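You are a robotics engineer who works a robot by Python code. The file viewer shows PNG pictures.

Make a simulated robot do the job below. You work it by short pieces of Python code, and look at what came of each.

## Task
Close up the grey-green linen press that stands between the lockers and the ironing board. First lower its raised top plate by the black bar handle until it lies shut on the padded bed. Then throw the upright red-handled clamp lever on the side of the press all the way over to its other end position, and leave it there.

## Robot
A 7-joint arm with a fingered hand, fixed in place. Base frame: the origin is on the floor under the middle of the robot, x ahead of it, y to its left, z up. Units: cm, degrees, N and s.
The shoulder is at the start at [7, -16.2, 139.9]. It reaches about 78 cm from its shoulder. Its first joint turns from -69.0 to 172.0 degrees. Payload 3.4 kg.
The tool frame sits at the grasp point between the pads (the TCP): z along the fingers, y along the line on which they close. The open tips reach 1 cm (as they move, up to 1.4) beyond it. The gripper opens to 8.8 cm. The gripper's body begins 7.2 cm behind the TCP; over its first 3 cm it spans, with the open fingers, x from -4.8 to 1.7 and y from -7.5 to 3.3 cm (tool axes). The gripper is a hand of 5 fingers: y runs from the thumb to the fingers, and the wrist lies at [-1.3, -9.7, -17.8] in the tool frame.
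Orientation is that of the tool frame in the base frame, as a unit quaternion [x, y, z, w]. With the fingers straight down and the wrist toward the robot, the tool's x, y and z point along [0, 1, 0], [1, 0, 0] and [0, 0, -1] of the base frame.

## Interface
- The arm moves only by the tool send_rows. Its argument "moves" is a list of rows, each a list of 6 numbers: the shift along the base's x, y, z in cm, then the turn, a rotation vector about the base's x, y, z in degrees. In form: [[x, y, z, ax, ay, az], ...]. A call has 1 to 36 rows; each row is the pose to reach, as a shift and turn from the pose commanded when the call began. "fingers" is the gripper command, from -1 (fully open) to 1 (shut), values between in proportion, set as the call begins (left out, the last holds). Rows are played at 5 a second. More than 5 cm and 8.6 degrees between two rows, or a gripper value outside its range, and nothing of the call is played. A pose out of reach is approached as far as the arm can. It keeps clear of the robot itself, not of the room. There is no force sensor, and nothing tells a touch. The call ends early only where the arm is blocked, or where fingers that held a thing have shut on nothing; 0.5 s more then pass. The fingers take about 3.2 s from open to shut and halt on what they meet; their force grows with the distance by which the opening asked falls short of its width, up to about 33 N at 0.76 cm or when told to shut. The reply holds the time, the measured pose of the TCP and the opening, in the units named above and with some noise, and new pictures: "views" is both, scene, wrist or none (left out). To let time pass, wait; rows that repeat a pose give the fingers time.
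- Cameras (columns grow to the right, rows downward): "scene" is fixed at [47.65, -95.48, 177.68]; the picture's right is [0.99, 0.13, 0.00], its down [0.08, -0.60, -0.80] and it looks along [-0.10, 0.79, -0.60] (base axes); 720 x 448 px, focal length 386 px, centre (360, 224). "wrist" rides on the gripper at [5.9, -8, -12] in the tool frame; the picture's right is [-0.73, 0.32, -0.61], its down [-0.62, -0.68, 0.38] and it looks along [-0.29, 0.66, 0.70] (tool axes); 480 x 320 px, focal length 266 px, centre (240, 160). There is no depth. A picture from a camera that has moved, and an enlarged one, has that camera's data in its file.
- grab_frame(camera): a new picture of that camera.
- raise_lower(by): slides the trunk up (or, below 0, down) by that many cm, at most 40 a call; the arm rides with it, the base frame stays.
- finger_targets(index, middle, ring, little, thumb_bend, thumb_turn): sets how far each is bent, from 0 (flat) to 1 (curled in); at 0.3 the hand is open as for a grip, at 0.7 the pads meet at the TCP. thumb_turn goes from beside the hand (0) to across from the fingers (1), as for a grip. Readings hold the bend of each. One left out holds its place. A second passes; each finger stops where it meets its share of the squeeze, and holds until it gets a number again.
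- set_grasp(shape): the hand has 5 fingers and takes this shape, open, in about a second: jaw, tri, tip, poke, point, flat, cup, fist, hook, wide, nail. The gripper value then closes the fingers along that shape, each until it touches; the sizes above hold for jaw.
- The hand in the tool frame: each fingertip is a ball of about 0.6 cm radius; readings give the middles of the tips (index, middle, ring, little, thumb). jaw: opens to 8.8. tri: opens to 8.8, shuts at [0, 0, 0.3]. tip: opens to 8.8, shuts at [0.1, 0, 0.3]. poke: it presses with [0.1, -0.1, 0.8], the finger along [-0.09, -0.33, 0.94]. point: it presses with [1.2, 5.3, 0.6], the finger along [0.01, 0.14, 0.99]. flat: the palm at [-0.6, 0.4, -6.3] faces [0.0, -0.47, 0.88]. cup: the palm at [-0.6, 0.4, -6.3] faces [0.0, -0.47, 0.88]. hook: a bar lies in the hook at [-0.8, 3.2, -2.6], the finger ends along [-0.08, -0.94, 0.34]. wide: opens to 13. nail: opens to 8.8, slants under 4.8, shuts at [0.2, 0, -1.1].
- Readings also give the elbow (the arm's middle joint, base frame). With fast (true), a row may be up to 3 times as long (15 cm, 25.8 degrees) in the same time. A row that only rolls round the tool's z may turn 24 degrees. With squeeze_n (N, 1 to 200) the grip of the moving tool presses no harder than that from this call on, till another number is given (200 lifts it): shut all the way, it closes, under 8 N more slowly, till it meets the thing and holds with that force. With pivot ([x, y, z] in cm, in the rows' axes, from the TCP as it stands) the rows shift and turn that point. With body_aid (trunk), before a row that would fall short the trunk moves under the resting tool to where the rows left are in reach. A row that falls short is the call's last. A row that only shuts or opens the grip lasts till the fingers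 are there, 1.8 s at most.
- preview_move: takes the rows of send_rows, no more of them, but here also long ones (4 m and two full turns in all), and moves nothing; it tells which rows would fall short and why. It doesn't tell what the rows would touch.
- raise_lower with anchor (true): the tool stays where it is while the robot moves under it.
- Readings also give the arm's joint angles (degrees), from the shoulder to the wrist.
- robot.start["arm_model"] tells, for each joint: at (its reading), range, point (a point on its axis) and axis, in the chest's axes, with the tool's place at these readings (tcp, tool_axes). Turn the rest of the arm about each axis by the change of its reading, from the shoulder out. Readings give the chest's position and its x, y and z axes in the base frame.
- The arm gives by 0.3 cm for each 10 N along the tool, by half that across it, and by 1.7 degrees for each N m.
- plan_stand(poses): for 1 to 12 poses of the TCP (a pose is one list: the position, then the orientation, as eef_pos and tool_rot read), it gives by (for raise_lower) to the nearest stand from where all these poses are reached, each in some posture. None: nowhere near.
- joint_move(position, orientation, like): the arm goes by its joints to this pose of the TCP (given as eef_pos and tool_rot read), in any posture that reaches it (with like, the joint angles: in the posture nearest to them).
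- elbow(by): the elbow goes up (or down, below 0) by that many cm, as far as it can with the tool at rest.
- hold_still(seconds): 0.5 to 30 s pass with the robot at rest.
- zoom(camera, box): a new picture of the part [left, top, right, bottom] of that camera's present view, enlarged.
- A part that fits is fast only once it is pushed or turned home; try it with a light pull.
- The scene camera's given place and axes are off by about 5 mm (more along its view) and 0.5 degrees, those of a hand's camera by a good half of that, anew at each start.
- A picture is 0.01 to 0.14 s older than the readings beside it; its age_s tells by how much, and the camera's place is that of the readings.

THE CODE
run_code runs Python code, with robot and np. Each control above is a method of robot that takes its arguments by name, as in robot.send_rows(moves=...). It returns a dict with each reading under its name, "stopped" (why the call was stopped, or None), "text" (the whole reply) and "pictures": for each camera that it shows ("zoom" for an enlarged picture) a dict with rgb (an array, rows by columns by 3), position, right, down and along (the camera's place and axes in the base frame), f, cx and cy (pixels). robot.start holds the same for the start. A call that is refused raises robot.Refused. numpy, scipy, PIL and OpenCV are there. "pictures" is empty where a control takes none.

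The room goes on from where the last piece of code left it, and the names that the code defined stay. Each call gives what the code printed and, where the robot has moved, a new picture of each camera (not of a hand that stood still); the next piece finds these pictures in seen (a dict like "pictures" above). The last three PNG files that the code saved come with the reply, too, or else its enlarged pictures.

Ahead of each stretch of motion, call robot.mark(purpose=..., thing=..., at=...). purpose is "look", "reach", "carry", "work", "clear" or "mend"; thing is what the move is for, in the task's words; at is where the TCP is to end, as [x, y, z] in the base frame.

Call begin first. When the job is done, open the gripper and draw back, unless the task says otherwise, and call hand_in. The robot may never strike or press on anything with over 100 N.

Request:
begin()

```text
The code runs in /workdir/runs/start0.
clock: 0.0
eef_pos: [22.95, -32.26, 150.79]
tool_rot: [0.706, 0.708, 0.001, 0.001]
finger_gap: 8.76
shape: jaw
bend: [0.3, 0.3, 0.3, 0.3, 0.3, 0.97]
fingertips: [[0.5, 4.93, 0.17], [-0.95, 5.09, 0.35], [-2.37, 4.99, -0.04], [-3.64, 4.76, -1.59], [-0.03, -5.05, 0.1]]
joint angles: [53.5, 134.5, -7.3, 119.5, 133.6, -80.7, 16.0]
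elbow: [-8.3, -38.51, 155.06]
trunk travel left (down, up): [-88.6, 5.4]
chest position: [-0.0, -0.34, 139.94]
chest axes: [[1.0, 0.0004, 0.0008], [-0.0004, 1.0, 0.0021], [-0.0008, -0.0021, 1.0]]
at 0 s; pictures: scene, wrist
```

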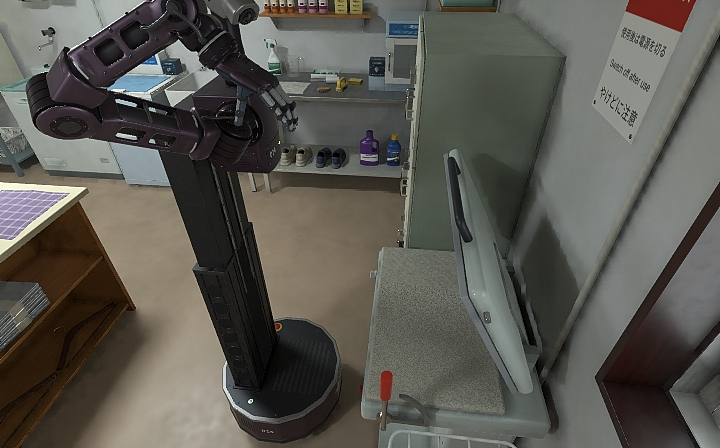

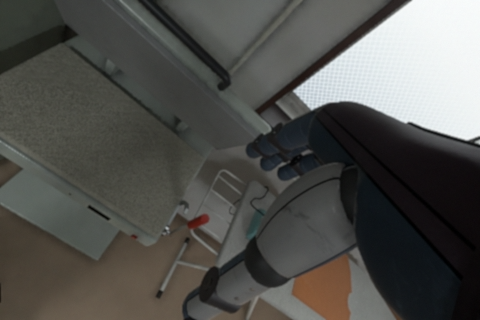

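```python
print(robot.start.keys())
print(robot.start['arm_model'])
print(robot.start['text'])
for k,v in robot.start['pictures'].items():
    print(k,{a:b for a,b in v.items() if a!='rgb'})
from PIL import Image
def sv(p,name):
    Image.fromarray(np.asarray(p['rgb']).astype(np.uint8)).save(name)
z1=robot.zoom(camera='scene',box=[340,130,580,448])
print(z1['text'])
z2=robot.zoom(camera='scene',box=[350,350,470,448])
z3=robot.zoom(camera='scene',box=[420,140,530,260])
for i,z in enumerate([z1,z2,z3]):
    p=z['pictures']['zoom']; print({a:b for a,b in p.items() if a!='rgb'}, p['rgb'].shape); sv(p,f'z{i}.png')
```

```text
dict_keys(['stopped', 'text', 'clock', 'eef_pos', 'tool_rot', 'finger_gap', 'shape', 'bend', 'fingertips', 'joint angles', 'elbow', 'trunk travel left (down, up)', 'chest position', 'chest axes', 'pictures', 'arm_model'])
{'at': [53.49, 134.52, -7.29, 119.52, 133.6, -80.68, 16.01], 'range': [[-66.0, 170.0], [-23.0, 147.0], [-147.0, 147.0], [2.0, 144.0], [-164.0, 164.0], [-81.0, 81.0], [-172.0, 172.0]], 'point': [[7.11, -9.22, 0.01], [7.11, -15.87, 0.03], [1.89, -22.47, 3.91], [-8.39, -38.12, 15.09], [-1.72, -37.72, 20.86], [13.46, -32.84, 28.67], [16.77, -32.85, 24.27]], 'axis': [[0.0, -1.0, 0.0021], [-0.5956, -0.0017, -0.8033], [-0.5632, -0.7122, 0.4191], [-0.4925, 0.6965, 0.5218], [0.8549, 0.2748, 0.4401], [0.2215, -0.9603, 0.1695], [0.6014, -0.0023, -0.7989]], 'slides': [False, False, False, False, False, False, False], 'tcp': [23.14, -31.63, 10.88], 'tool_axes': [[-0.0012, 1.0, -0.0037], [1.0, 0.0012, -0.0005], [-0.0005, -0.0037, -1.0]]}
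clock: 0.0
eef_pos: [22.95, -32.26, 150.79]
tool_rot: [0.706, 0.708, 0.001, 0.001]
finger_gap: 8.76
shape: jaw
bend: [0.3, 0.3, 0.3, 0.3, 0.3, 0.97]
fingertips: [[0.5, 4.93, 0.17], [-0.95, 5.09, 0.35], [-2.37, 4.99, -0.04], [-3.64, 4.76, -1.59], [-0.03, -5.05, 0.1]]
joint angles: [53.5, 134.5, -7.3, 119.5, 133.6, -80.7, 16.0]
elbow: [-8.3, -38.51, 155.06]
trunk travel left (down, up): [-88.6, 5.4]
chest position: [-0.0, -0.34, 139.94]
chest axes: [[1.0, 0.0004, 0.0008], [-0.0004, 1.0, 0.0021], [-0.0008, -0.0021, 1.0]]
scene {'position': array([ 47.65, -95.48, 177.68]), 'right': array([0.9919, 0.1271, 0.    ]), 'down': array([ 0.0767, -0.5986, -0.7974]), 'along': array([-0.1014,  0.7909, -0.6035]), 'f': 386.3, 'cx': 360.0, 'cy': 224.0, 'age_s': 0.076}
wrist {'position': array([ 14.88, -26.49, 162.76]), 'right': array([ 0.3246, -0.7243,  0.6083]), 'down': array([-0.6792, -0.6261, -0.383 ]), 'along': array([ 0.6583, -0.2888, -0.6951]), 'f': 265.9, 'cx': 240.0, 'cy': 160.0, 'age_s': 0.095}
1.41 times; it has an f, cx and cy of its own
{'position': array([ 47.65, -95.48, 177.68]), 'right': array([0.9919, 0.1271, 0.    ]), 'down': array([ 0.0767, -0.5986, -0.7974]), 'along': array([-0.1014,  0.7909, -0.6035]), 'f': 544.2, 'cx': 219.1, 'cy': 132.4, 'age_s': 0.076} (448, 720, 3)
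{'position': array([ 47.65, -95.48, 177.68]), 'right': array([0.9919, 0.1271, 0.    ]), 'down': array([ 0.0767, -0.5986, -0.7974]), 'along': array([-0.1014,  0.7909, -0.6035]), 'f': 1766.0, 'cx': 131.4, 'cy': -576.0, 'age_s': 0.076} (448, 720, 3)
{'position': array([ 47.65, -95.48, 177.68]), 'right': array([0.9919, 0.1271, 0.    ]), 'down': array([ 0.0767, -0.5986, -0.7974]), 'along': array([-0.1014,  0.7909, -0.6035]), 'f': 1442.2, 'cx': -69.3, 'cy': 313.6, 'age_s': 0.076} (448, 720, 3)
at 0 s; pictures: z0.png, z1.png, z2.png
```

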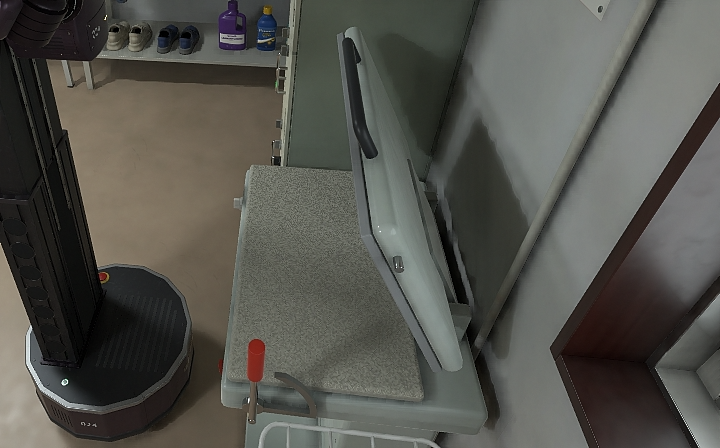

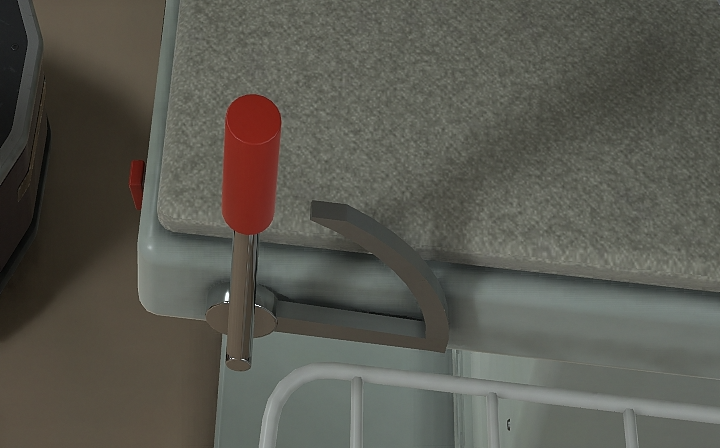

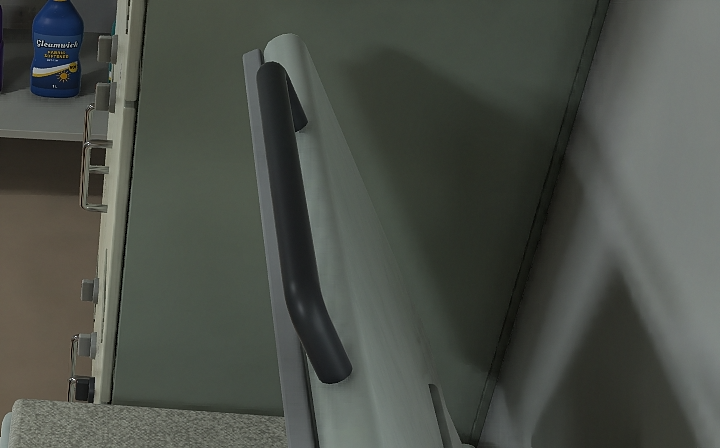

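```python
Z={}
Z['s_all']=z1['pictures']['zoom'];Z['s_lev']=z2['pictures']['zoom'];Z['s_han']=z3['pictures']['zoom']
def zm(name,cam,box):
    p=robot.zoom(camera=cam,box=box)['pictures']['zoom']; Z[name]=p; sv(p,name+'.png'); print(name,p['rgb'].shape,p['f'],p['cx'],p['cy']); return p
zm('w_lev','wrist',[120,170,240,250])
zm('w_han','wrist',[120,0,280,107])
zm('w_bed','wrist',[0,0,300,280])
```

```text
w_lev (320, 480, 3) 1063.7 480.0 -40.0
w_han (320, 480, 3) 795.3 359.6 478.5
w_bed (320, 480, 3) 303.9 274.3 182.9
at 0 s; pictures: w_lev.png, w_han.png, w_bed.png
```

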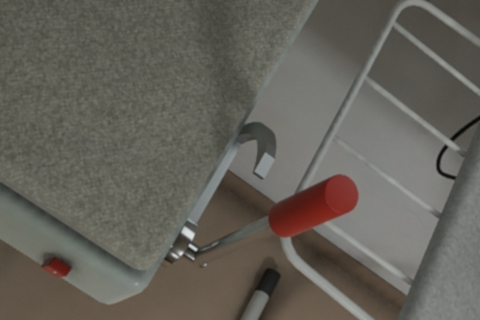

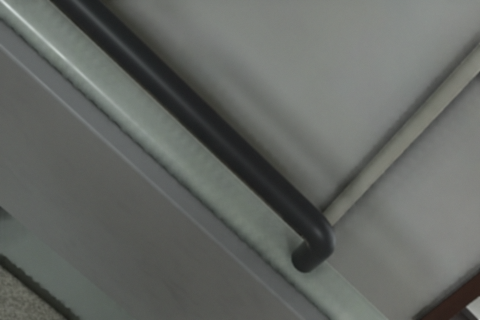

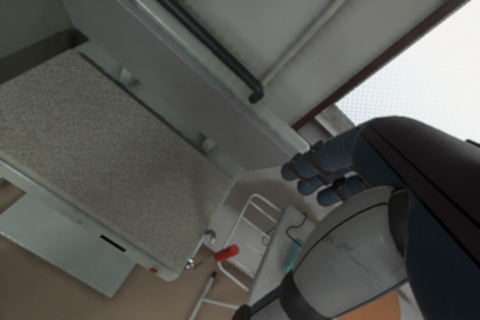

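```python
zm('s_hinge','scene',[460,300,570,440])
zm('s_hingefar','scene',[440,220,560,330])
zm('s_bedfar','scene',[355,230,475,310])
```

```text
s_hinge (448, 720, 3) 1236.2 -136.0 -243.2
s_hingefar (448, 720, 3) 1573.3 -210.2 16.3
s_bedfar (448, 720, 3) 2163.3 52.0 -33.6
at 0 s; pictures: s_hinge.png, s_hingefar.png, s_bedfar.png
```

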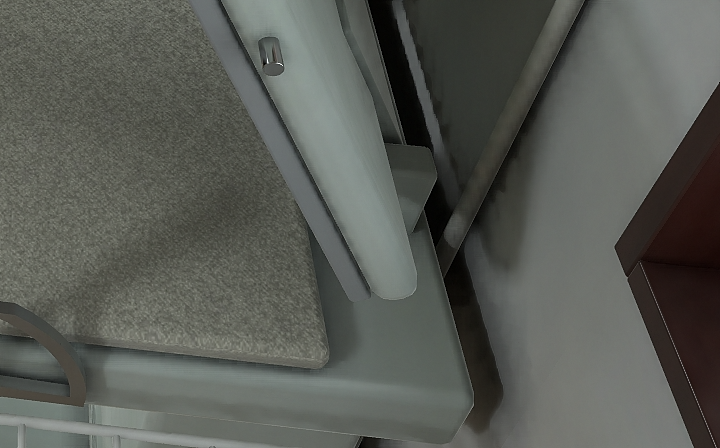

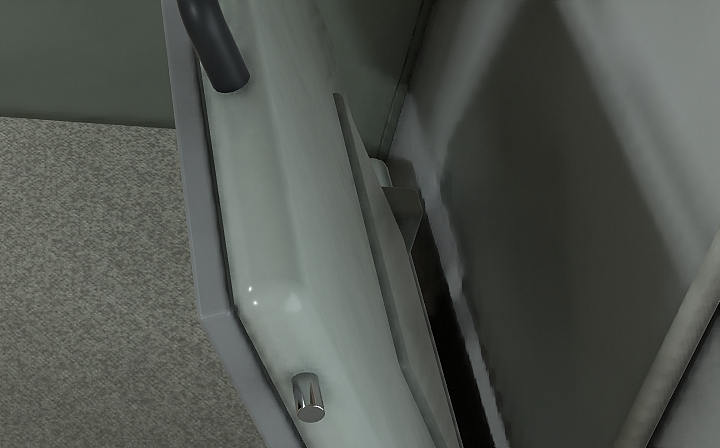

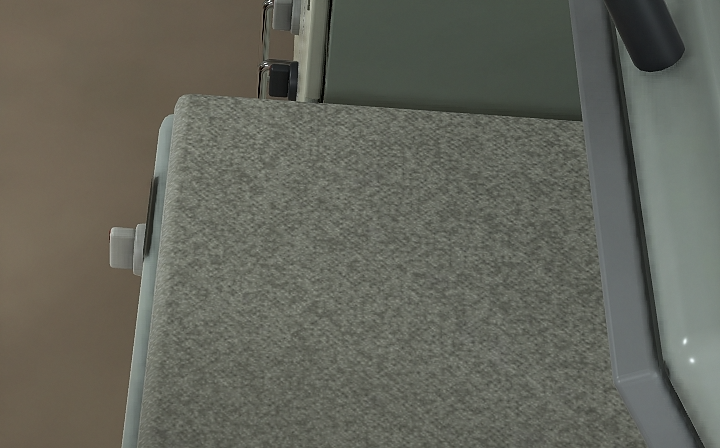

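```python
np.set_printoptions(precision=2,suppress=True,linewidth=150)
Z['s0']=robot.start['pictures']['scene'];Z['w0']=robot.start['pictures']['wrist']
def ray(p,u,v):
    if isinstance(p,str): p=Z[p]
    d=np.array(p['along'])+np.array(p['right'])*(u-p['cx'])/p['f']+np.array(p['down'])*(v-p['cy'])/p['f']
    return np.array(p['position'],float),d/np.linalg.norm(d)
def tri(*obs):
    A=np.zeros((3,3));b=np.zeros(3);rs=[ray(*o) for o in obs]
    for o,d in rs:
        M=np.eye(3)-np.outer(d,d);A+=M;b+=M@o
    x=np.linalg.solve(A,b)
    return x,[round(float(np.linalg.norm(np.cross(x-o,d))),2) for o,d in rs]
def proj(p,x):
    if isinstance(p,str): p=Z[p]
    d=np.array(x,float)-p['position'];z=d@p['along']
    return np.array([p['cx']+p['f']*(d@p['right'])/z,p['cy']+p['f']*(d@p['down'])/z]).T
def hit(p,u,v,n,c):
    o,d=ray(p,u,v);n=np.array(n,float);return o+d*(c-o@n)/(d@n)
print('redtop',tri(('s_lev',253,118),('w_lev',342,193)))
print('hooktip',tri(('s_lev',313,209),('w_lev',259,175)))
print('pad near front',tri(('s_lev',160,222),('w_lev',143,268)))
print('pad near back',tri(('s_hinge',327,362),('w_bed',238,178)))
print('handle foot',tri(('s_han',335,372),('w_han',303,262)))
print('handle elbow',tri(('s_han',303,300),('w_han',322,237)))
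print('switch',tri(('s_lev',137,183),('w_lev',57,267)))
print('lever bottom',tri(('s_lev',238,364),('w_lev',168,260)))
print('hub',tri(('s_lev',241,318),('w_lev',192,252)))
print('hook elbow',tri(('s_lev',445,348),('w_lev',245,128)))
zm('w_pl','wrist',[160,90,290,177])
zm('w_far','wrist',[0,0,160,107])
zm('w_mid','wrist',[90,40,230,177])
```

```text
redtop (array([ 47.4 , -49.57, 103.1 ]), [0.01, 0.01])
hooktip (array([ 50.7 , -47.35,  91.89]), [0.06, 0.06])
pad near front (array([ 42.79, -45.23,  85.01]), [0.02, 0.02])
pad near back (array([ 76.09, -45.65,  87.84]), [0.71, 0.71])
handle foot (array([ 62.25, -30.36, 126.1 ]), [0.02, 0.02])
handle elbow (array([ 59.83, -29.91, 130.58]), [0.02, 0.02])
switch (array([ 40.97, -40.72,  80.67]), [0.02, 0.02])
lever bottom (array([ 47.47, -48.54,  76.99]), [0.13, 0.13])
hub (array([ 47.3 , -48.53,  81.97]), [0.29, 0.29])
hook elbow (array([ 58.86, -47.65,  80.51]), [0.32, 0.32])
w_pl (320, 480, 3) 978.1 295.2 257.5
w_far (320, 480, 3) 795.3 717.8 478.5
w_mid (320, 480, 3) 621.1 426.9 280.3
at 0 s; pictures: w_pl.png, w_far.png, w_mid.png
```

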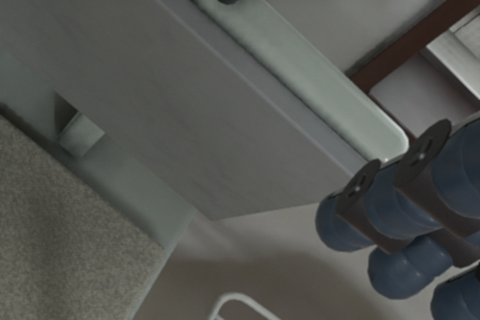

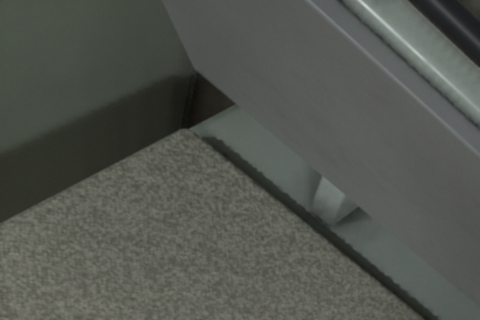

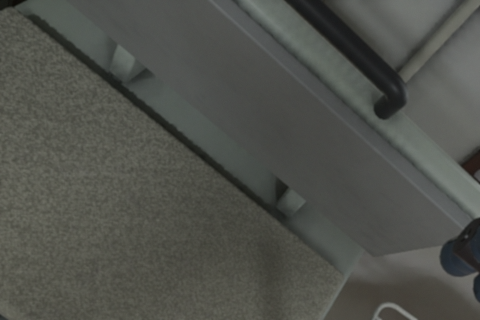

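```python
print('pad near back',tri(('s_hinge',327,360),('w_pl',166,250)))
print('plate low near',tri(('s_hinge',352,302),('w_pl',212,220)))
print('plate up near',tri(('s_hingefar',201,318),('w_pl',365,187)))
for z in (84.5,85,85.5):
    print(z,hit('s_bedfar',182,96,[0,0,1],z),hit('w_far',185,129,[0,0,1],z),hit('s_lev',160,220,[0,0,1],z),hit('s_hinge',327,360,[0,0,1],z))
print('handle far elbow',hit('s_han',272,74,[0,0,1],130.6),'far foot',hit('s_han',297,124,[0,0,1],126.1))
for y in (-45.5,-47,-48):
    print('pin',y,hit('s_hingefar',311,413,[0,1,0],y),hit('s_hingefar',305,380,[0,1,0],y))
zm('s_h2','scene',[490,320,560,400])
zm('s_h3','scene',[485,250,545,310])
zm('s_h4','scene',[450,260,550,400])
```

```text
pad near back (array([ 76.05, -45.15,  86.43]), [0.14, 0.14])
plate low near (array([ 75.8 , -45.37,  94.78]), [0.04, 0.04])
plate up near (array([ 60.06, -44.9 , 123.94]), [0.19, 0.19])
84.5 [42.33 13.64 84.5 ] [76.81 13.01 84.5 ] [ 42.74 -44.86  84.5 ] [ 76.52 -44.18  84.5 ]
85 [42.36 13.05 85.  ] [76.41 12.76 85.  ] [ 42.76 -45.13  85.  ] [ 76.36 -44.46  85.  ]
85.5 [42.38 12.47 85.5 ] [76.02 12.51 85.5 ] [ 42.79 -45.4   85.5 ] [ 76.21 -44.74  85.5 ]
handle far elbow [ 59.7   -3.48 130.6 ] far foot [ 62.18  -2.19 126.1 ]
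pin -45.5 [ 65.72 -45.5  118.72] [ 65.01 -45.5  120.95]
pin -47 [ 65.17 -47.   120.49] [ 64.49 -47.   122.66]
pin -48 [ 64.81 -48.   121.67] [ 64.14 -48.   123.79]
s_h2 (448, 720, 3) 2163.3 -564.0 -537.6
s_h3 (448, 720, 3) 2884.4 -797.3 -194.1
s_h4 (448, 720, 3) 1236.2 -88.0 -115.2
at 0 s; pictures: s_h2.png, s_h3.png, s_h4.png
```

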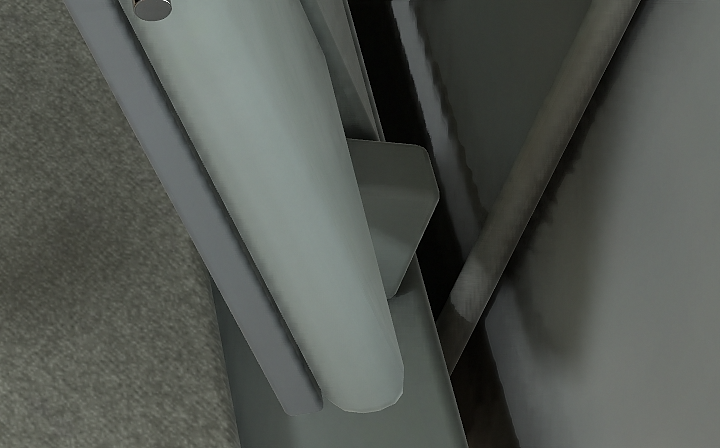

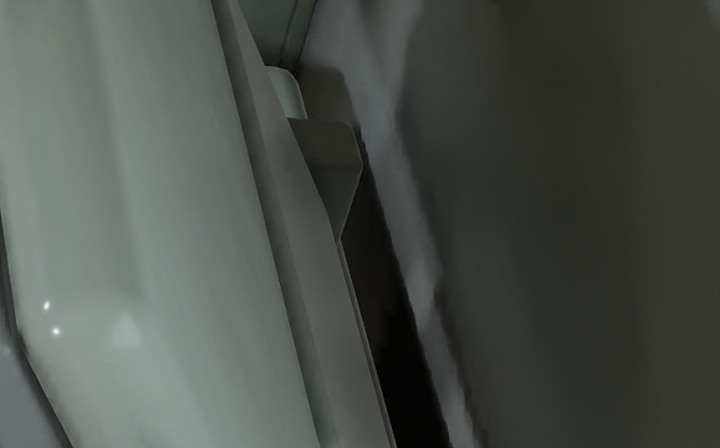

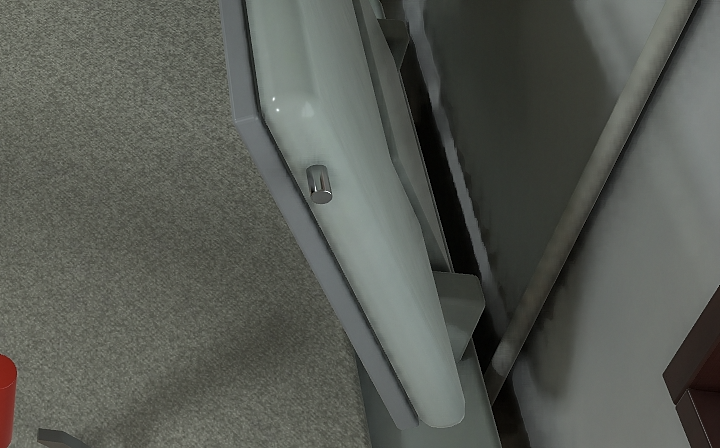

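```python
from scipy.spatial.transform import Rotation as Rot
print('bracket base near',hit('w_pl',78,157,[0,0,1],83.5),hit('w_pl',58,143,[0,0,1],83.5),'far',hit('w_far',330,227,[0,0,1],83.5),hit('w_far',311,211,[0,0,1],83.5))
for y in (-31,-33,-35):
    print(y,[hit('s_h2',u,v,[0,1,0],y) for u,v in [(425,147),(440,193),(395,295),(348,140)]])
print('body back corner',hit('s_hinge',470,400,[0,1,0],-46.3),hit('s_hinge',447,442,[0,1,0],-46.3))
for y in (-47.4,-48):
    print('hook',y,[hit('s_lev',u,v,[0,1,0],y) for u,v in [(277,332),(447,352),(425,338),(311,220),(345,221),(400,262)]])
for y in (-48.5,-49,-49.5):
    print('lever',y,[hit('s_lev',u,v,[0,1,0],y) for u,v in [(241,319),(238,364),(253,118),(248,213)]])
print('rack corner',tri(('s_lev',300,376),('w_lev',408,2)),tri(('s_lev',300,376),('w_lev',288,250)))
print('rack back corner',tri(('s0',462,442),('w_lev',408,2)))
def Rp(pitch):
    a=np.radians(pitch); z=np.array([np.cos(a),0,-np.sin(a)]);x=np.array([0,1.,0]);return Rot.from_matrix(np.c_[x,np.cross(z,x),z])
H=np.array([83.7,0,90.4]);B0=np.array([59.8,-18,130.6])
def arc(p,c,deg): # turn toward the robot about y
    c=np.array([c[0],p[1],c[2]]);return c+Rot.from_rotvec([0,-np.radians(deg),0]).apply(p-c)
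for p0 in (80,90,95,100):
    poses=[list(arc(B0,H,a))+list(Rp(p0-a).as_quat()) for a in np.linspace(0,62,6)]
    print(p0,robot.plan_stand(poses=poses)['text'])
zm('w_board','wrist',[150,160,390,320])
```

```text
bracket base near [ 80.63 -32.87  83.5 ] [ 80.36 -30.45  83.5 ] far [79.96 -2.6  83.5 ] [79.98 -0.09 83.5 ]
-31 [array([ 84.44, -31.  ,  94.01]), array([ 85.96, -31.  ,  90.79]), array([ 86.1 , -31.  ,  82.52]), array([ 81.1 , -31.  ,  93.94])]
-33 [array([ 83.3 , -33.  ,  96.61]), array([ 84.77, -33.  ,  93.49]), array([ 84.91, -33.  ,  85.47]), array([ 80.06, -33.  ,  96.53])]
-35 [array([ 82.16, -35.  ,  99.2 ]), array([ 83.58, -35.  ,  96.18]), array([ 83.71, -35.  ,  88.42]), array([ 79.02, -35.  ,  99.13])]
body back corner [ 86.21 -46.3   85.23] [ 86.39 -46.3   78.62]
hook -47.4 [array([ 49.58, -47.4 ,  78.96]), array([ 58.84, -47.4 ,  79.17]), array([ 57.53, -47.4 ,  80.39]), array([ 50.72, -47.4 ,  90.98]), array([ 52.42, -47.4 ,  91.28]), array([ 55.5 , -47.4 ,  87.96])]
hook -48 [array([ 49.56, -48.  ,  80.19]), array([ 58.7, -48. ,  80.4]), array([ 57.41, -48.  ,  81.61]), array([ 50.68, -48.  ,  92.07]), array([ 52.36, -48.  ,  92.36]), array([ 55.4 , -48.  ,  89.08])]
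lever -48.5 [array([ 47.56, -48.5 ,  82.13]), array([ 47.58, -48.5 ,  77.06]), array([ 47.4 , -48.5 , 101.36]), array([ 47.5, -48.5,  92.9])]
lever -49 [array([ 47.56, -49.  ,  83.15]), array([ 47.58, -49.  ,  78.13]), array([ 47.41, -49.  , 102.18]), array([ 47.51, -49.  ,  93.8 ])]
lever -49.5 [array([ 47.56, -49.5 ,  84.16]), array([ 47.58, -49.5 ,  79.2 ]), array([ 47.41, -49.5 , 102.99]), array([ 47.51, -49.5 ,  94.71])]
rack corner (array([ 56.36, -52.87, 101.29]), [8.83, 8.83]) (array([ 50.1 , -53.67,  86.93]), [0.67, 0.67])
rack back corner (array([ 67.53, -52.99,  92.41]), [4.19, 4.19])
80 by: None
90 by: 0.0
95 by: 0.0
100 by: 0.0
w_board (320, 480, 3) 531.8 180.0 0.0
at 0 s; pictures: scene, wrist, w_board.png
```

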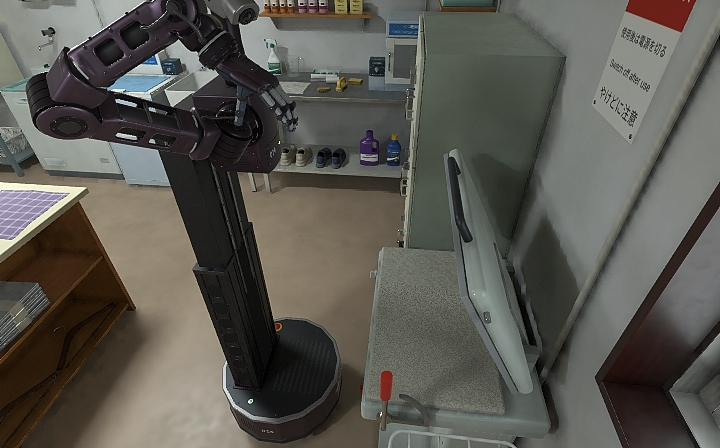

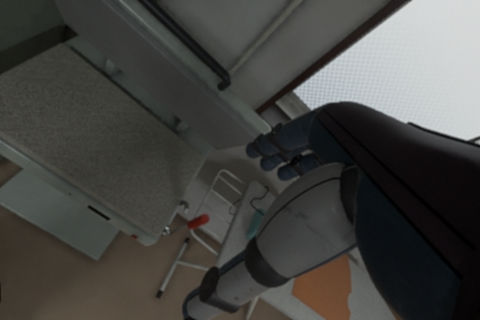

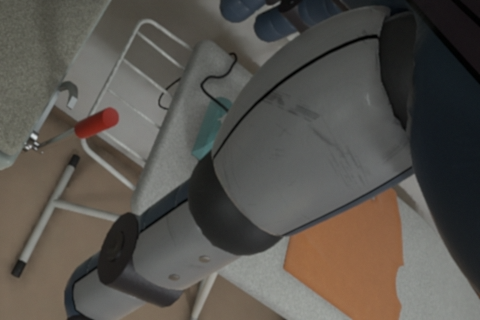

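```python
AM=robot.start['arm_model']
cur_p=np.array(robot.start['eef_pos']);cur_R=Rot.from_quat(robot.start['tool_rot'])
def rows_from(poses,p0=None,R0=None):
    p0=cur_p if p0 is None else p0;R0=cur_R if R0 is None else R0
    return [[float(v) for v in list(np.array(p)-p0)+list(np.degrees((R*R0.inv()).as_rotvec()))] for p,R in poses]
for p0 in (88,92,96,100):
  for y in (-16,-20):
    B=B0.copy();B[1]=y
    poses=[(np.array([45,-24,145.]),Rp(88)),(B+[0,0,7],Rp(p0))]+[(arc(B,H,a),Rp(p0-a)) for a in np.linspace(0,63,10)]
    print(p0,y,robot.preview_move(moves=rows_from(poses))['text'])
```

```text
88 -16 would fall short: row 7, 8, 9, 10, 11, 12 (row 7: joint 1, 4, 6 at its end (1 is at the shoulder); short by 2.6 cm and 3.0 degrees; another posture of the arm reaches the last pose; with body_aid the robot looks for a place from which the rows are in reach)
fingertips at the last pose, as now bent (base frame): [[39.4, -15.4, 91.6], [39.5, -16.8, 91.7], [39.2, -18.2, 91.8], [37.7, -19.5, 92.3], [35.1, -15.8, 82.7]]
88 -20 would fall short: row 7, 8, 9, 10, 11, 12 (row 7: joint 1, 6 at its end (1 is at the shoulder); short by 0.5 cm and 1.0 degrees; another posture of the arm reaches the last pose; with body_aid the robot looks for a place from which the rows are in reach)
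fingertips at the last pose, as now bent (base frame): [[39.4, -19.4, 91.6], [39.5, -20.8, 91.7], [39.2, -22.2, 91.8], [37.7, -23.5, 92.3], [35.1, -19.8, 82.7]]
92 -16 would fall short: row 7, 8, 9, 10, 11, 12 (row 7: joint 1, 4, 6 at its end (1 is at the shoulder); short by 1.0 cm and 1.0 degrees; another posture of the arm reaches the last pose; with body_aid the robot looks for a place from which the rows are in reach)
fingertips at the last pose, as now bent (base frame): [[39.7, -15.4, 91.5], [39.8, -16.8, 91.5], [39.5, -18.2, 91.7], [38.0, -19.5, 92.3], [34.8, -15.8, 82.9]]
92 -20 would fall short: row 8, 9, 10, 11, 12 (row 8: joint 1, 6 at its end (1 is at the shoulder); short by 4.9 cm and 7.0 degrees; another posture of the arm reaches the last pose; with body_aid the robot looks for a place from which the rows are in reach)
fingertips at the last pose, as now bent (base frame): [[39.7, -19.4, 91.5], [39.8, -20.8, 91.5], [39.5, -22.2, 91.7], [38.0, -23.5, 92.3], [34.8, -19.8, 82.9]]
96 -16 would fall short: row 8, 9, 10, 11, 12 (row 8: joint 1, 2, 4, 6 at its end (1 is at the shoulder); short by 5.2 cm and 7.0 degrees; another posture of the arm reaches the last pose; with body_aid the robot looks for a place from which the rows are in reach)
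fingertips at the last pose, as now bent (base frame): [[39.9, -15.4, 91.3], [40.1, -16.8, 91.3], [39.8, -18.2, 91.5], [38.4, -19.5, 92.2], [34.4, -15.8, 83.0]]
96 -20 would fall short: row 8, 9, 10, 11, 12 (row 8: joint 1, 6 at its end (1 is at the shoulder); short by 3.6 cm and 5.0 degrees; another posture of the arm reaches the last pose; with body_aid the robot looks for a place from which the rows are in reach)
fingertips at the last pose, as now bent (base frame): [[39.9, -19.4, 91.3], [40.1, -20.8, 91.3], [39.8, -22.2, 91.5], [38.4, -23.5, 92.2], [34.4, -19.8, 83.0]]
100 -16 would fall short: row 8, 9, 10, 11, 12 (row 8: joint 1, 2 at its end (1 is at the shoulder); short by 4.3 cm and 6.0 degrees; another posture of the arm reaches the last pose; with body_aid the robot looks for a place from which the rows are in reach)
fingertips at the last pose, as now bent (base frame): [[40.2, -15.4, 91.1], [40.4, -16.8, 91.1], [40.1, -18.2, 91.3], [38.7, -19.5, 92.1], [34.2, -15.8, 83.2]]
100 -20 would fall short: row 8, 9, 10, 11, 12 (row 8: joint 1, 2, 6 at its end (1 is at the shoulder); short by 2.4 cm and 3.0 degrees; another posture of the arm reaches the last pose; with body_aid the robot looks for a place from which the rows are in reach)
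fingertips at the last pose, as now bent (base frame): [[40.2, -19.4, 91.1], [40.4, -20.8, 91.1], [40.1, -22.2, 91.3], [38.7, -23.5, 92.1], [34.2, -19.8, 83.2]]
at 0 s; pictures: scene, wrist
```

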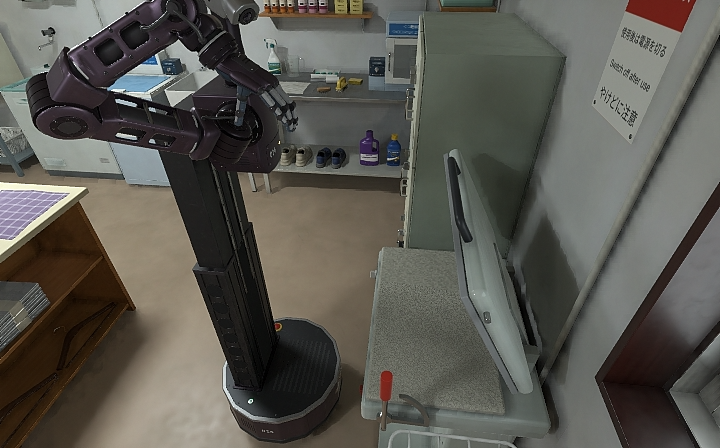

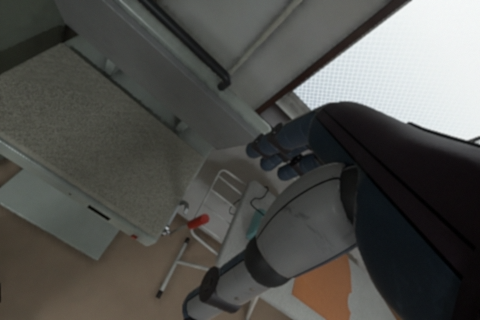

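```python
from scipy.optimize import least_squares
q0=np.array(AM['at']);RNG=np.array(AM['range']);PT=np.array(AM['point']);AX=np.array(AM['axis']);AX=AX/np.linalg.norm(AX,axis=1)[:,None]
T0=np.array(AM['tcp']);RT0=np.array(AM['tool_axes']).T
CH=np.array(robot.start['chest position']);CA=np.array(robot.start['chest axes']).T
def rodr(a,t):
    K=np.array([[0,-a[2],a[1]],[a[2],0,-a[0]],[-a[1],a[0],0]]);return np.eye(3)+np.sin(t)*K+(1-np.cos(t))*K@K
def fk(q,dz=0,full=False):
    R=np.eye(3);t=np.zeros(3);pts=[];axs=[]
    for i in range(7):
        pts.append(R@PT[i]+t);axs.append(R@AX[i])
        Ri=rodr(AX[i],np.radians(q[i]-q0[i]));ti=PT[i]-Ri@PT[i]
        t=R@ti+t;R=R@Ri
    c=CH+[0,0,dz]
    p=c+CA@(R@T0+t);Rm=CA@R@RT0
    if full: return p,Rm,np.array([c+CA@x for x in pts]),np.array([CA@a for a in axs])
    return p,Rm
def ik(p,R,qi,dz=0,qref=None,it=60,k=0.0):
    q=np.array(qi,float);Rm=R.as_matrix()
    for n in range(it):
        pp,RR,pts,axs=fk(q,dz,True)
        e=np.r_[(p-pp),30*Rot.from_matrix(Rm@RR.T).as_rotvec()]
        J=np.r_[np.cross(axs,pp-pts).T,30*axs.T]
        Ji=J.T@np.linalg.inv(J@J.T+1.0*np.eye(6))
        dq=np.degrees(Ji@e)
        if k and n<it-8:
            m1=q-RNG[:,0];m2=RNG[:,1]-q
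            g=np.exp(-m1/12)-np.exp(-m2/12)
            N=np.eye(7)-np.linalg.pinv(J)@J
            dq+=N@g*k
        m=np.abs(dq).max()
        if m>15:dq*=15/m
        q=np.clip(q+dq,RNG[:,0],RNG[:,1])
        if not k and np.linalg.norm(e)<0.01:break
    return q,np.linalg.norm(e)
def marg(q): return min((q-RNG[:,0]).min(),(RNG[:,1]-q).min())
rng=np.random.default_rng(0)
def sols(p,R,dz=0,n=30,k=20):
    out=[]
    for i in range(n):
        q,e=ik(p,R,rng.uniform(RNG[:,0],RNG[:,1]),dz,it=90,k=k)
        if e<0.1 and not any(np.abs(q-o).max()<25 for o in out): out.append(q)
    return sorted(out,key=lambda q:-marg(q))
import time;t=time.time()
B=np.array([59.8,-20,130.6])
for dz in (0,-15,-25):
  for a in (0,31,62):
    print('dz',dz,'a',a)
    for q in sols(arc(B,H,a),Rp(92-a),dz,n=20)[:4]:
        print('   ',q.round(0),round(marg(q)),fk(q,dz,True)[2][3].round(0))
print(time.time()-t)
```

```text
dz 0 a 0
    [ 119.   44. -117.   89.  -95.   59. -132.] 22 [ 29. -36. 150.]
    [ 118.   44. -117.   89.   85.  -59.   48.] 22 [ 29. -36. 150.]
    [-53. 141.  48.  89.  93. -49.  48.] 6 [ 28. -34. 154.]
    [ -53.  141.   48.   89.  -87.   49. -132.] 6 [ 28. -34. 154.]
dz 0 a 31
    [ 36.  71. -77. 140. -18. -69.  92.] 4 [ 15. -44. 130.]
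    [-14.  28.  -3. 140.   2. -59.  27.] 4 [  3. -31. 113.]
    [ 12.  66. -49. 140. -16. -65.  81.] 4 [ 12. -44. 126.]
    [ 34.  71. -74. 140. 162.  68. -88.] 2 [ 15. -44. 130.]
dz 0 a 62
    [-16.   3.   5.  59.  -4.  54.   8.] 26 [  1. -18. 110.]
    [-14.  18. -25.  59.  35.  59. -12.] 22 [  2. -25. 110.]
    [  -8.   26.  -46.   59. -123.  -67.  159.] 13 [  5. -28. 111.]
    [ -11.  -11.   36.   59.  137.  -61. -153.] 12 [  3. -12. 109.]
dz -15 a 0
    [ 136.   34. -123.   70.  109.  -68.   30.] 13 [ 27. -31. 143.]
    [ 135.   34. -122.   70.  -72.   68. -149.] 13 [ 27. -31. 143.]
    [ 140.  -18.  133.   70. -119.  -61.  -39.] 5 [ 28.  -8. 147.]
    [140. -19. 133.  70.  61.  61. 141.] 4 [ 28.  -8. 147.]
dz -15 a 31
dz -15 a 62
    [-31.  31. -19. 109.  63.  39. -44.] 35 [ -4. -31. 100.]
    [ -27.   39.  -29.  109. -107.  -48.  131.] 33 [ -2. -35. 102.]
    [-34.  11.   1. 109.  16.  22.  -7.] 32 [ -8. -22.  98.]
    [-34.   2.   9. 109. -15.  22.  21.] 25 [ -8. -18.  98.]
dz -25 a 0
    [ 140.   -9.  130.   41. -128.  -79.  -23.] 2 [ 28. -13. 137.]
    [140.  -9. 129.  41.  52.  79. 157.] 2 [ 28. -13. 137.]
    [ 139.   20. -128.   41.  124.  -80.   13.] 1 [ 28. -25. 136.]
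    [ 139.   21. -125.   41.  -59.   81. -166.] 0 [ 28. -25. 136.]
dz -25 a 31
dz -25 a 62
    [ -38.    4.    9.  133.  116.   -4. -106.] 11 [ -9. -19.  89.]
    [-34.  45. -20. 133.  93.  44. -72.] 11 [ -3. -37.  95.]
    [-38.   9.   7. 133.  36.   2. -25.] 11 [-10. -21.  89.]
    [-33.  47. -22. 133. -86. -46. 109.] 11 [ -3. -38.  95.]
4.409569025039673
at 0 s; pictures: none, as the robot has not moved
```

```python
def Rg(pitch,tilt): # tilt>0: wrist toward -y
    return Rp(pitch)*Rot.from_rotvec([0,np.radians(tilt),0])
print(Rg(90,20).apply([-1.3,-9.7,-17.8]))
def interp(poses,p0=None,R0=None,ds=4.0,da=7.0):
    p=cur_p if p0 is None else p0;R=cur_R if R0 is None else R0;out=[]
    for p1,R1 in poses:
        rv=(R1*R.inv()).as_rotvec();n=max(1,int(np.ceil(max(np.linalg.norm(p1-p)/ds,np.degrees(np.linalg.norm(rv))/da))))
        for i in range(1,n+1): out.append((p+(p1-p)*i/n,Rot.from_rotvec(rv*i/n)*R))
        p,R=p1,R1
    return out
t=time.time()
for y in (-23,):
  for tilt in (0,15,30):
    for pa,pb in ((92,30),(80,30),(80,45),(90,55),(70,40),(75,75),(90,90),(100,40)):
        B=np.array([59.8,y,130.6])
        poses=[(B+[0,0,7],Rg(pa,tilt))]+[(arc(B,H,a),Rg(pa+(pb-pa)*a/62,tilt)) for a in np.linspace(0,63,15)]
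        print(y,tilt,pa,pb,robot.preview_move(moves=rows_from(poses))['text'].split('\n')[0][:170])
print(time.time()-t)
```

```text
[-9.7  -7.31 16.28]
-23 0 92 30 would fall short: row 9, 10, 11, 12, 13, 14, 15, 16 (row 9: joint 1, 6 at its end (1 is at the shoulder); short by 0.7 cm and 1.0 degrees; another posture of the arm reac
-23 0 80 30 would fall short: row 9, 10, 11, 12, 13, 14, 15, 16 (row 9: joint 1, 6 at its end (1 is at the shoulder); short by 2.5 cm and 3.0 degrees; another posture of the arm reac
-23 0 80 45 would fall short: row 10, 11, 12, 13, 14, 15, 16 (row 10: joint 1, 6 at its end (1 is at the shoulder); short by 3.9 cm and 3.0 degrees; another posture of the arm reache
-23 0 90 55 would fall short: row 10, 11, 12, 13, 14, 15, 16 (row 10: joint 1, 2 at its end (1 is at the shoulder); short by 1.2 cm and 1.0 degrees; another posture of the arm reache
-23 0 70 40 would fall short: row 9, 10, 11, 12, 13, 14, 15, 16 (row 9: joint 1, 6 at its end (1 is at the shoulder); short by 2.8 cm and 2.0 degrees; another posture of the arm reac
-23 0 75 75 would fall short: row 11, 12, 13, 14, 15, 16 (row 11: joint 1, 2 at its end (1 is at the shoulder); short by 3.5 cm and 0.0 degrees; another posture of the arm reaches th
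-23 0 90 90 would fall short: row 12, 13, 14, 15, 16 (row 12: joint 1, 2 at its end (1 is at the shoulder); short by 3.3 cm and 0.0 degrees; another posture of the arm reaches the la
-23 0 100 40 would fall short: row 10, 11, 12, 13, 14, 15, 16 (row 10: joint 1 at its end (1 is at the shoulder); short by 2.2 cm and 3.0 degrees; another posture of the arm reaches t
-23 15 92 30 would fall short: row 10, 11, 12, 13, 14, 15, 16 (row 10: joint 1 at its end (1 is at the shoulder); short by 3.1 cm and 4.0 degrees; another posture of the arm reaches t
-23 15 80 30 would fall short: row 9, 10, 11, 12, 13, 14, 15, 16 (row 9: joint 1 at its end (1 is at the shoulder); short by 0.9 cm and 1.0 degrees; another posture of the arm reaches
-23 15 80 45 would fall short: row 10, 11, 12, 13, 14, 15, 16 (row 10: joint 1 at its end (1 is at the shoulder); short by 2.6 cm and 2.0 degrees; another posture of the arm reaches t
-23 15 90 55 would fall short: row 11, 12, 13, 14, 15, 16 (row 11: joint 1 at its end (1 is at the shoulder); short by 3.7 cm and 3.0 degrees; another posture of the arm reaches the l
-23 15 70 40 would fall short: row 9, 10, 11, 12, 13, 14, 15, 16 (row 9: joint 1 at its end (1 is at the shoulder); short by 1.0 cm and 0.0 degrees; another posture of the arm reaches
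-23 15 75 75 would fall short: row 11, 12, 13, 14, 15, 16 (row 11: joint 1 at its end (1 is at the shoulder); short by 2.3 cm and 0.0 degrees; another posture of the arm reaches the l
-23 15 90 90 would fall short: row 12, 13, 14, 15, 16 (row 12: joint 1 at its end (1 is at the shoulder); short by 2.8 cm and 0.0 degrees; another posture of the arm reaches the last 
-23 15 100 40 would fall short: row 10, 11, 12, 13, 14, 15, 16 (row 10: joint 1 at its end (1 is at the shoulder); short by 1.0 cm and 1.0 degrees; another posture of the arm reaches t
-23 30 92 30 would fall short: row 10, 11, 12, 13, 14, 15, 16 (row 10: joint 1 at its end (1 is at the shoulder); short by 3.0 cm and 4.0 degrees; the last pose is in reach with the t
-23 30 80 30 would fall short: row 9, 10, 11, 12, 13, 14, 15, 16 (row 9: joint 1 at its end (1 is at the shoulder); short by 0.7 cm and 1.0 degrees; the last pose is in reach with the
-23 30 80 45 would fall short: row 10, 11, 12, 13, 14, 15, 16 (row 10: joint 1 at its end (1 is at the shoulder); short by 2.5 cm and 2.0 degrees; another posture of the arm reaches t
-23 30 90 55 would fall short: row 11, 12, 13, 14, 15, 16 (row 11: joint 1 at its end (1 is at the shoulder); short by 3.8 cm and 2.0 degrees; another posture of the arm reaches the l
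-23 30 70 40 would fall short: row 9, 10, 11, 12, 13, 14, 15, 16 (row 9: joint 1 at its end (1 is at the shoulder); short by 0.7 cm and 0.0 degrees; another posture of the arm reaches
-23 30 75 75 would fall short: row 11, 12, 13, 14, 15, 16 (row 11: joint 1 at its end (1 is at the shoulder); short by 2.6 cm and 0.0 degrees; another posture of the arm reaches the l
-23 30 90 90 would fall short: row 12, 13, 14, 15, 16 (row 12: joint 1 at its end (1 is at the shoulder); short by 3.4 cm and 0.0 degrees; another posture of the arm reaches the last 
-23 30 100 40 would fall short: row 10, 11, 12, 13, 14, 15, 16 (row 10: joint 1 at its end (1 is at the shoulder); short by 1.0 cm and 1.0 degrees; another posture of the arm reaches t
17.1916720867157
at 0 s; pictures: scene, wrist
```

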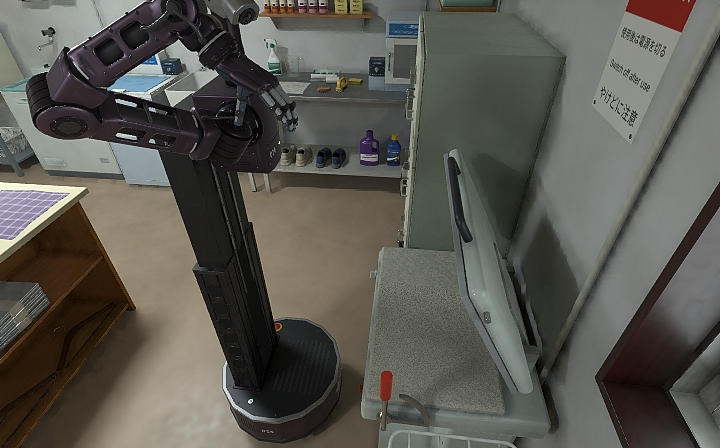

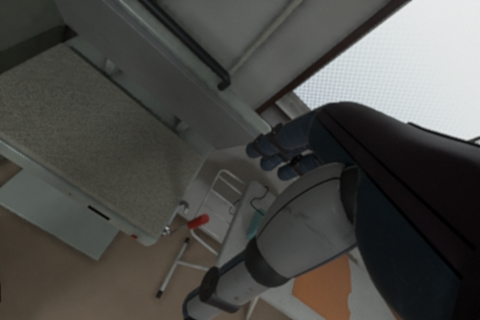

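```python
def track(poses,q,dz=0,k=0):
    out=[]
    for p,R in poses:
        q,e=ik(p,R,q,dz,it=(14 if k else 40),k=k);out.append((q.copy(),e))
    return out
for y,tilt,pa,pb in ((-22,0,88,40),(-22,0,80,40),(-22,0,75,45),(-22,12,88,35),(-22,12,80,40),(-22,12,75,45)):
    B=np.array([59.8,y,130.6])
    poses=[(B-7*Rg(pa,tilt).apply([0,0,1]),Rg(pa,tilt))]+[(arc(B,H,a),Rg(pa+(pb-pa)*a/62,tilt)) for a in np.linspace(0,63,22)]
    q,e=ik(*poses[0],[118,44,-117,89,85,-59,48],it=80,k=20)
    print(y,tilt,pa,pb,q.round(0),e)
    for k in (0,8):
        tr=track(poses,q,0,k)
        print('  k',k,'minmarg',min(marg(a) for a,e in tr).round(1),'maxerr',max(e for a,e in tr).round(2))
        for a,e in tr[1::4]+tr[-1:]: print('     ',a.round(0),fk(a,0,True)[2][3].round(0),fk(a,0,True)[2][5].round(0))
```

```text
-22 0 88 40 [ 127.   46. -118.   87.   90.  -61.   42.] 3.3475378381623553e-14
  k 0 minmarg 0.0 maxerr 0.07
      [ 121.   47. -121.   92.   82.  -54.   49.] [ 27. -37. 150.] [ 49. -23. 148.]
      [ 120.   62. -127.  123.   48.  -54.   78.] [ 22. -42. 147.] [ 39. -23. 140.]
      [ 104.   71. -131.  139.    8.  -62.   98.] [ 19. -45. 141.] [ 30. -23. 131.]
      [  78.   68. -136.  136.  -33.  -74.  119.] [ 20. -44. 135.] [ 23. -23. 119.]
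      [  42.   60. -118.  115.  -57.  -81.  129.] [ 18. -42. 126.] [ 19. -23. 107.]
      [  18.   45. -100.   81.  -75.  -81.  144.] [ 14. -36. 117.] [ 17. -23.  94.]
      [ 15.  39. -96.  69. -79. -81. 150.] [ 13. -34. 115.] [ 17. -23.  91.]
  k 8 minmarg 4.1 maxerr 0.0
      [ 120.   48. -120.   92.   81.  -54.   49.] [ 27. -37. 150.] [ 49. -23. 148.]
      [ 114.   64. -119.  123.   48.  -57.   75.] [ 22. -43. 145.] [ 39. -23. 140.]
      [  92.   74. -117.  139.    9.  -63.   93.] [ 18. -45. 139.] [ 30. -23. 131.]
      [  60.   72. -114.  136.  -32.  -70.  111.] [ 17. -45. 133.] [ 23. -23. 119.]
      [ 26.  62. -98. 115. -61. -73. 124.] [ 14. -42. 125.] [ 19. -23. 107.]
      [  4.  44. -76.  81. -87. -69. 142.] [ 10. -36. 116.] [ 17. -23.  94.]
      [  2.  38. -72.  69. -94. -69. 150.] [  9. -33. 114.] [ 17. -23.  91.]
-22 0 80 40 [ 126.   52. -114.   99.   77.  -59.   52.] 2.15780633019232e-14
  k 0 minmarg 0.0 maxerr 0.07
      [ 118.   52. -117.  100.   67.  -52.   59.] [ 26. -39. 149.] [ 47. -23. 146.]
      [ 113.   66. -120.  127.   36.  -57.   82.] [ 21. -43. 144.] [ 37. -23. 139.]
      [  96.   73. -126.  140.   -1.  -64.  100.] [ 19. -45. 139.] [ 29. -23. 129.]
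      [  73.   68. -132.  135.  -38.  -76.  119.] [ 19. -44. 134.] [ 23. -23. 118.]
      [  39.   60. -115.  114.  -60.  -81.  129.] [ 17. -42. 125.] [ 19. -23. 107.]
      [ 18.  45. -99.  80. -75. -81. 144.] [ 14. -36. 117.] [ 17. -23.  94.]
      [ 15.  39. -97.  69. -79. -81. 150.] [ 13. -34. 115.] [ 17. -23.  91.]
  k 8 minmarg 3.8 maxerr 0.0
      [ 118.   52. -116.  100.   67.  -53.   59.] [ 26. -39. 149.] [ 47. -23. 146.]
      [ 109.   67. -115.  127.   36.  -58.   80.] [ 21. -44. 143.] [ 37. -23. 139.]
      [  87.   74. -115.  140.   -0.  -64.   97.] [ 18. -45. 138.] [ 29. -23. 129.]
      [  55.   72. -112.  135.  -38.  -71.  112.] [ 16. -45. 132.] [ 23. -23. 118.]
      [ 23.  62. -95. 114. -63. -73. 124.] [ 14. -42. 124.] [ 19. -23. 107.]
      [  3.  44. -74.  80. -88. -69. 143.] [  9. -36. 116.] [ 17. -23.  94.]
      [  2.  38. -71.  69. -95. -69. 150.] [  9. -33. 114.] [ 17. -23.  91.]
-22 0 75 45 [ 124.   55. -112.  105.   68.  -58.   58.] 4.150492995529046e-14
  k 0 minmarg 0.0 maxerr 0.06
      [ 116.   55. -115.  104.   58.  -52.   65.] [ 26. -40. 148.] [ 46. -23. 145.]
      [ 109.   67. -118.  128.   31.  -58.   84.] [ 21. -44. 143.] [ 37. -23. 138.]
      [  93.   73. -123.  140.   -3.  -64.  100.] [ 18. -45. 139.] [ 29. -23. 129.]
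      [  71.   69. -130.  135.  -37.  -75.  118.] [ 19. -44. 134.] [ 23. -23. 119.]
      [  44.   60. -120.  116.  -56.  -81.  129.] [ 18. -42. 126.] [ 19. -23. 108.]
      [  24.   46. -108.   85.  -68.  -81.  143.] [ 16. -37. 118.] [ 18. -23.  96.]
      [  22.   42. -106.   75.  -70.  -81.  148.] [ 16. -35. 116.] [ 18. -23.  93.]
  k 8 minmarg 3.8 maxerr 0.0
      [ 116.   55. -114.  104.   58.  -52.   64.] [ 26. -40. 147.] [ 46. -23. 145.]
      [ 106.   68. -113.  128.   31.  -58.   82.] [ 21. -44. 143.] [ 37. -23. 138.]
      [  85.   75. -114.  140.   -2.  -64.   97.] [ 18. -45. 138.] [ 29. -23. 129.]
      [  55.   72. -111.  135.  -36.  -70.  112.] [ 16. -45. 132.] [ 23. -23. 119.]
      [ 26.  63. -97. 116. -60. -72. 123.] [ 14. -42. 125.] [ 19. -23. 108.]
      [  6.  47. -78.  85. -81. -67. 139.] [ 10. -37. 117.] [ 18. -23.  96.]
      [  4.  42. -75.  75. -87. -66. 145.] [ 10. -35. 115.] [ 18. -23.  93.]
-22 12 88 35 [ 122.   52. -112.   84.   97.  -57.   36.] 3.1922692780970857e-14
  k 0 minmarg 0.0 maxerr 0.05
      [ 117.   53. -115.   90.   90.  -49.   44.] [ 26. -39. 148.] [ 50. -27. 147.]
      [ 114.   69. -120.  120.   52.  -43.   73.] [ 20. -44. 144.] [ 39. -27. 139.]
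      [  95.   80. -122.  135.    3.  -44.  101.] [ 15. -46. 139.] [ 30. -27. 130.]
      [  70.   76. -127.  131.  -47.  -57.  131.] [ 16. -46. 135.] [ 23. -27. 118.]
      [  49.   60. -130.  109.  -69.  -79.  148.] [ 19. -42. 127.] [ 19. -27. 105.]
      [  18.   44. -102.   70.  -87.  -81.  163.] [ 14. -36. 117.] [ 17. -27.  92.]
      [ 13.  37. -94.  56. -94. -81. 170.] [ 13. -33. 114.] [ 17. -27.  89.]
  k 8 minmarg 1.1 maxerr 0.0
      [ 116.   53. -114.   90.   89.  -49.   44.] [ 26. -39. 148.] [ 50. -27. 147.]
      [ 109.   70. -114.  120.   52.  -45.   71.] [ 20. -44. 143.] [ 39. -27. 139.]
      [  85.   81. -111.  135.    5.  -44.   98.] [ 15. -46. 138.] [ 30. -27. 130.]
      [  56.   78. -111.  131.  -46.  -54.  127.] [ 14. -46. 134.] [ 23. -27. 118.]
      [  29.   64. -102.  109.  -74.  -68.  144.] [ 14. -43. 126.] [ 19. -27. 105.]
      [  8.  44. -82.  70. -99. -72. 163.] [ 11. -36. 116.] [ 17. -27.  92.]
      [   6.   37.  -78.   56. -105.  -75.  171.] [ 11. -32. 114.] [ 17. -27.  89.]
-22 12 80 40 [ 120.   59. -106.   95.   85.  -54.   44.] 1.5878815192888327e-14
  k 0 minmarg 0.0 maxerr 0.02
      [ 112.   57. -110.   98.   75.  -45.   52.] [ 25. -41. 146.] [ 47. -27. 146.]
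      [ 105.   73. -112.  124.   41.  -44.   77.] [ 19. -45. 142.] [ 38. -27. 138.]
      [  86.   81. -115.  136.   -3.  -45.  103.] [ 14. -46. 138.] [ 29. -27. 129.]
      [  64.   76. -122.  131.  -48.  -57.  130.] [ 15. -46. 134.] [ 23. -27. 118.]
      [  47.   62. -125.  110.  -68.  -75.  146.] [ 18. -42. 127.] [ 19. -27. 106.]
      [  25.   46. -112.   76.  -79.  -81.  161.] [ 16. -36. 118.] [ 18. -27.  94.]
      [  20.   40. -107.   64.  -83.  -81.  166.] [ 15. -34. 116.] [ 18. -27.  91.]
  k 8 minmarg 5.3 maxerr 0.0
      [ 112.   57. -109.   98.   75.  -46.   52.] [ 25. -41. 146.] [ 47. -27. 146.]
      [ 102.   73. -108.  124.   42.  -44.   76.] [ 19. -45. 142.] [ 38. -27. 138.]
      [  80.   81. -108.  136.   -2.  -44.  101.] [ 14. -46. 138.] [ 29. -27. 129.]
      [  54.   78. -110.  131.  -47.  -54.  127.] [ 14. -46. 134.] [ 23. -27. 118.]
      [  29.   65. -102.  110.  -72.  -66.  143.] [ 14. -43. 126.] [ 19. -27. 106.]
      [ 10.  47. -85.  76. -93. -69. 160.] [ 11. -37. 117.] [ 18. -27.  94.]
      [  8.  41. -82.  64. -99. -70. 167.] [ 11. -34. 115.] [ 18. -27.  91.]
-22 12 75 45 [ 117.   62. -103.  101.   77.  -51.   49.] 2.4732608427951206e-14
  k 0 minmarg 0.0 maxerr 0.01
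      [ 109.   60. -107.  102.   66.  -44.   58.] [ 24. -42. 145.] [ 46. -27. 145.]
      [ 100.   74. -108.  125.   35.  -43.   80.] [ 18. -45. 141.] [ 37. -27. 137.]
      [  82.   81. -111.  136.   -5.  -45.  104.] [ 14. -46. 138.] [ 29. -27. 128.]
      [  62.   77. -118.  131.  -46.  -55.  128.] [ 15. -46. 134.] [ 23. -27. 118.]
      [  46.   64. -122.  112.  -66.  -71.  145.] [ 17. -43. 128.] [ 20. -27. 107.]
      [  32.   46. -121.   81.  -72.  -81.  160.] [ 18. -37. 120.] [ 18. -27.  95.]
      [  28.   42. -118.   71.  -74.  -81.  165.] [ 17. -35. 117.] [ 18. -27.  92.]
  k 8 minmarg 7.9 maxerr 0.0
      [ 109.   60. -106.  102.   66.  -44.   58.] [ 24. -42. 145.] [ 46. -27. 145.]
      [  98.   74. -105.  125.   36.  -44.   79.] [ 18. -45. 141.] [ 37. -27. 137.]
      [  77.   82. -106.  136.   -5.  -45.  102.] [ 14. -46. 138.] [ 29. -27. 128.]
      [  53.   78. -108.  131.  -45.  -53.  126.] [ 14. -46. 134.] [ 23. -27. 118.]
      [  31.   66. -103.  112.  -69.  -63.  141.] [ 14. -43. 127.] [ 20. -27. 107.]
      [ 13.  50. -89.  81. -87. -66. 157.] [ 12. -38. 118.] [ 18. -27.  95.]
      [ 11.  44. -86.  71. -93. -66. 163.] [ 12. -36. 116.] [ 18. -27.  92.]
at 0 s; pictures: none, as the robot has not moved
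```

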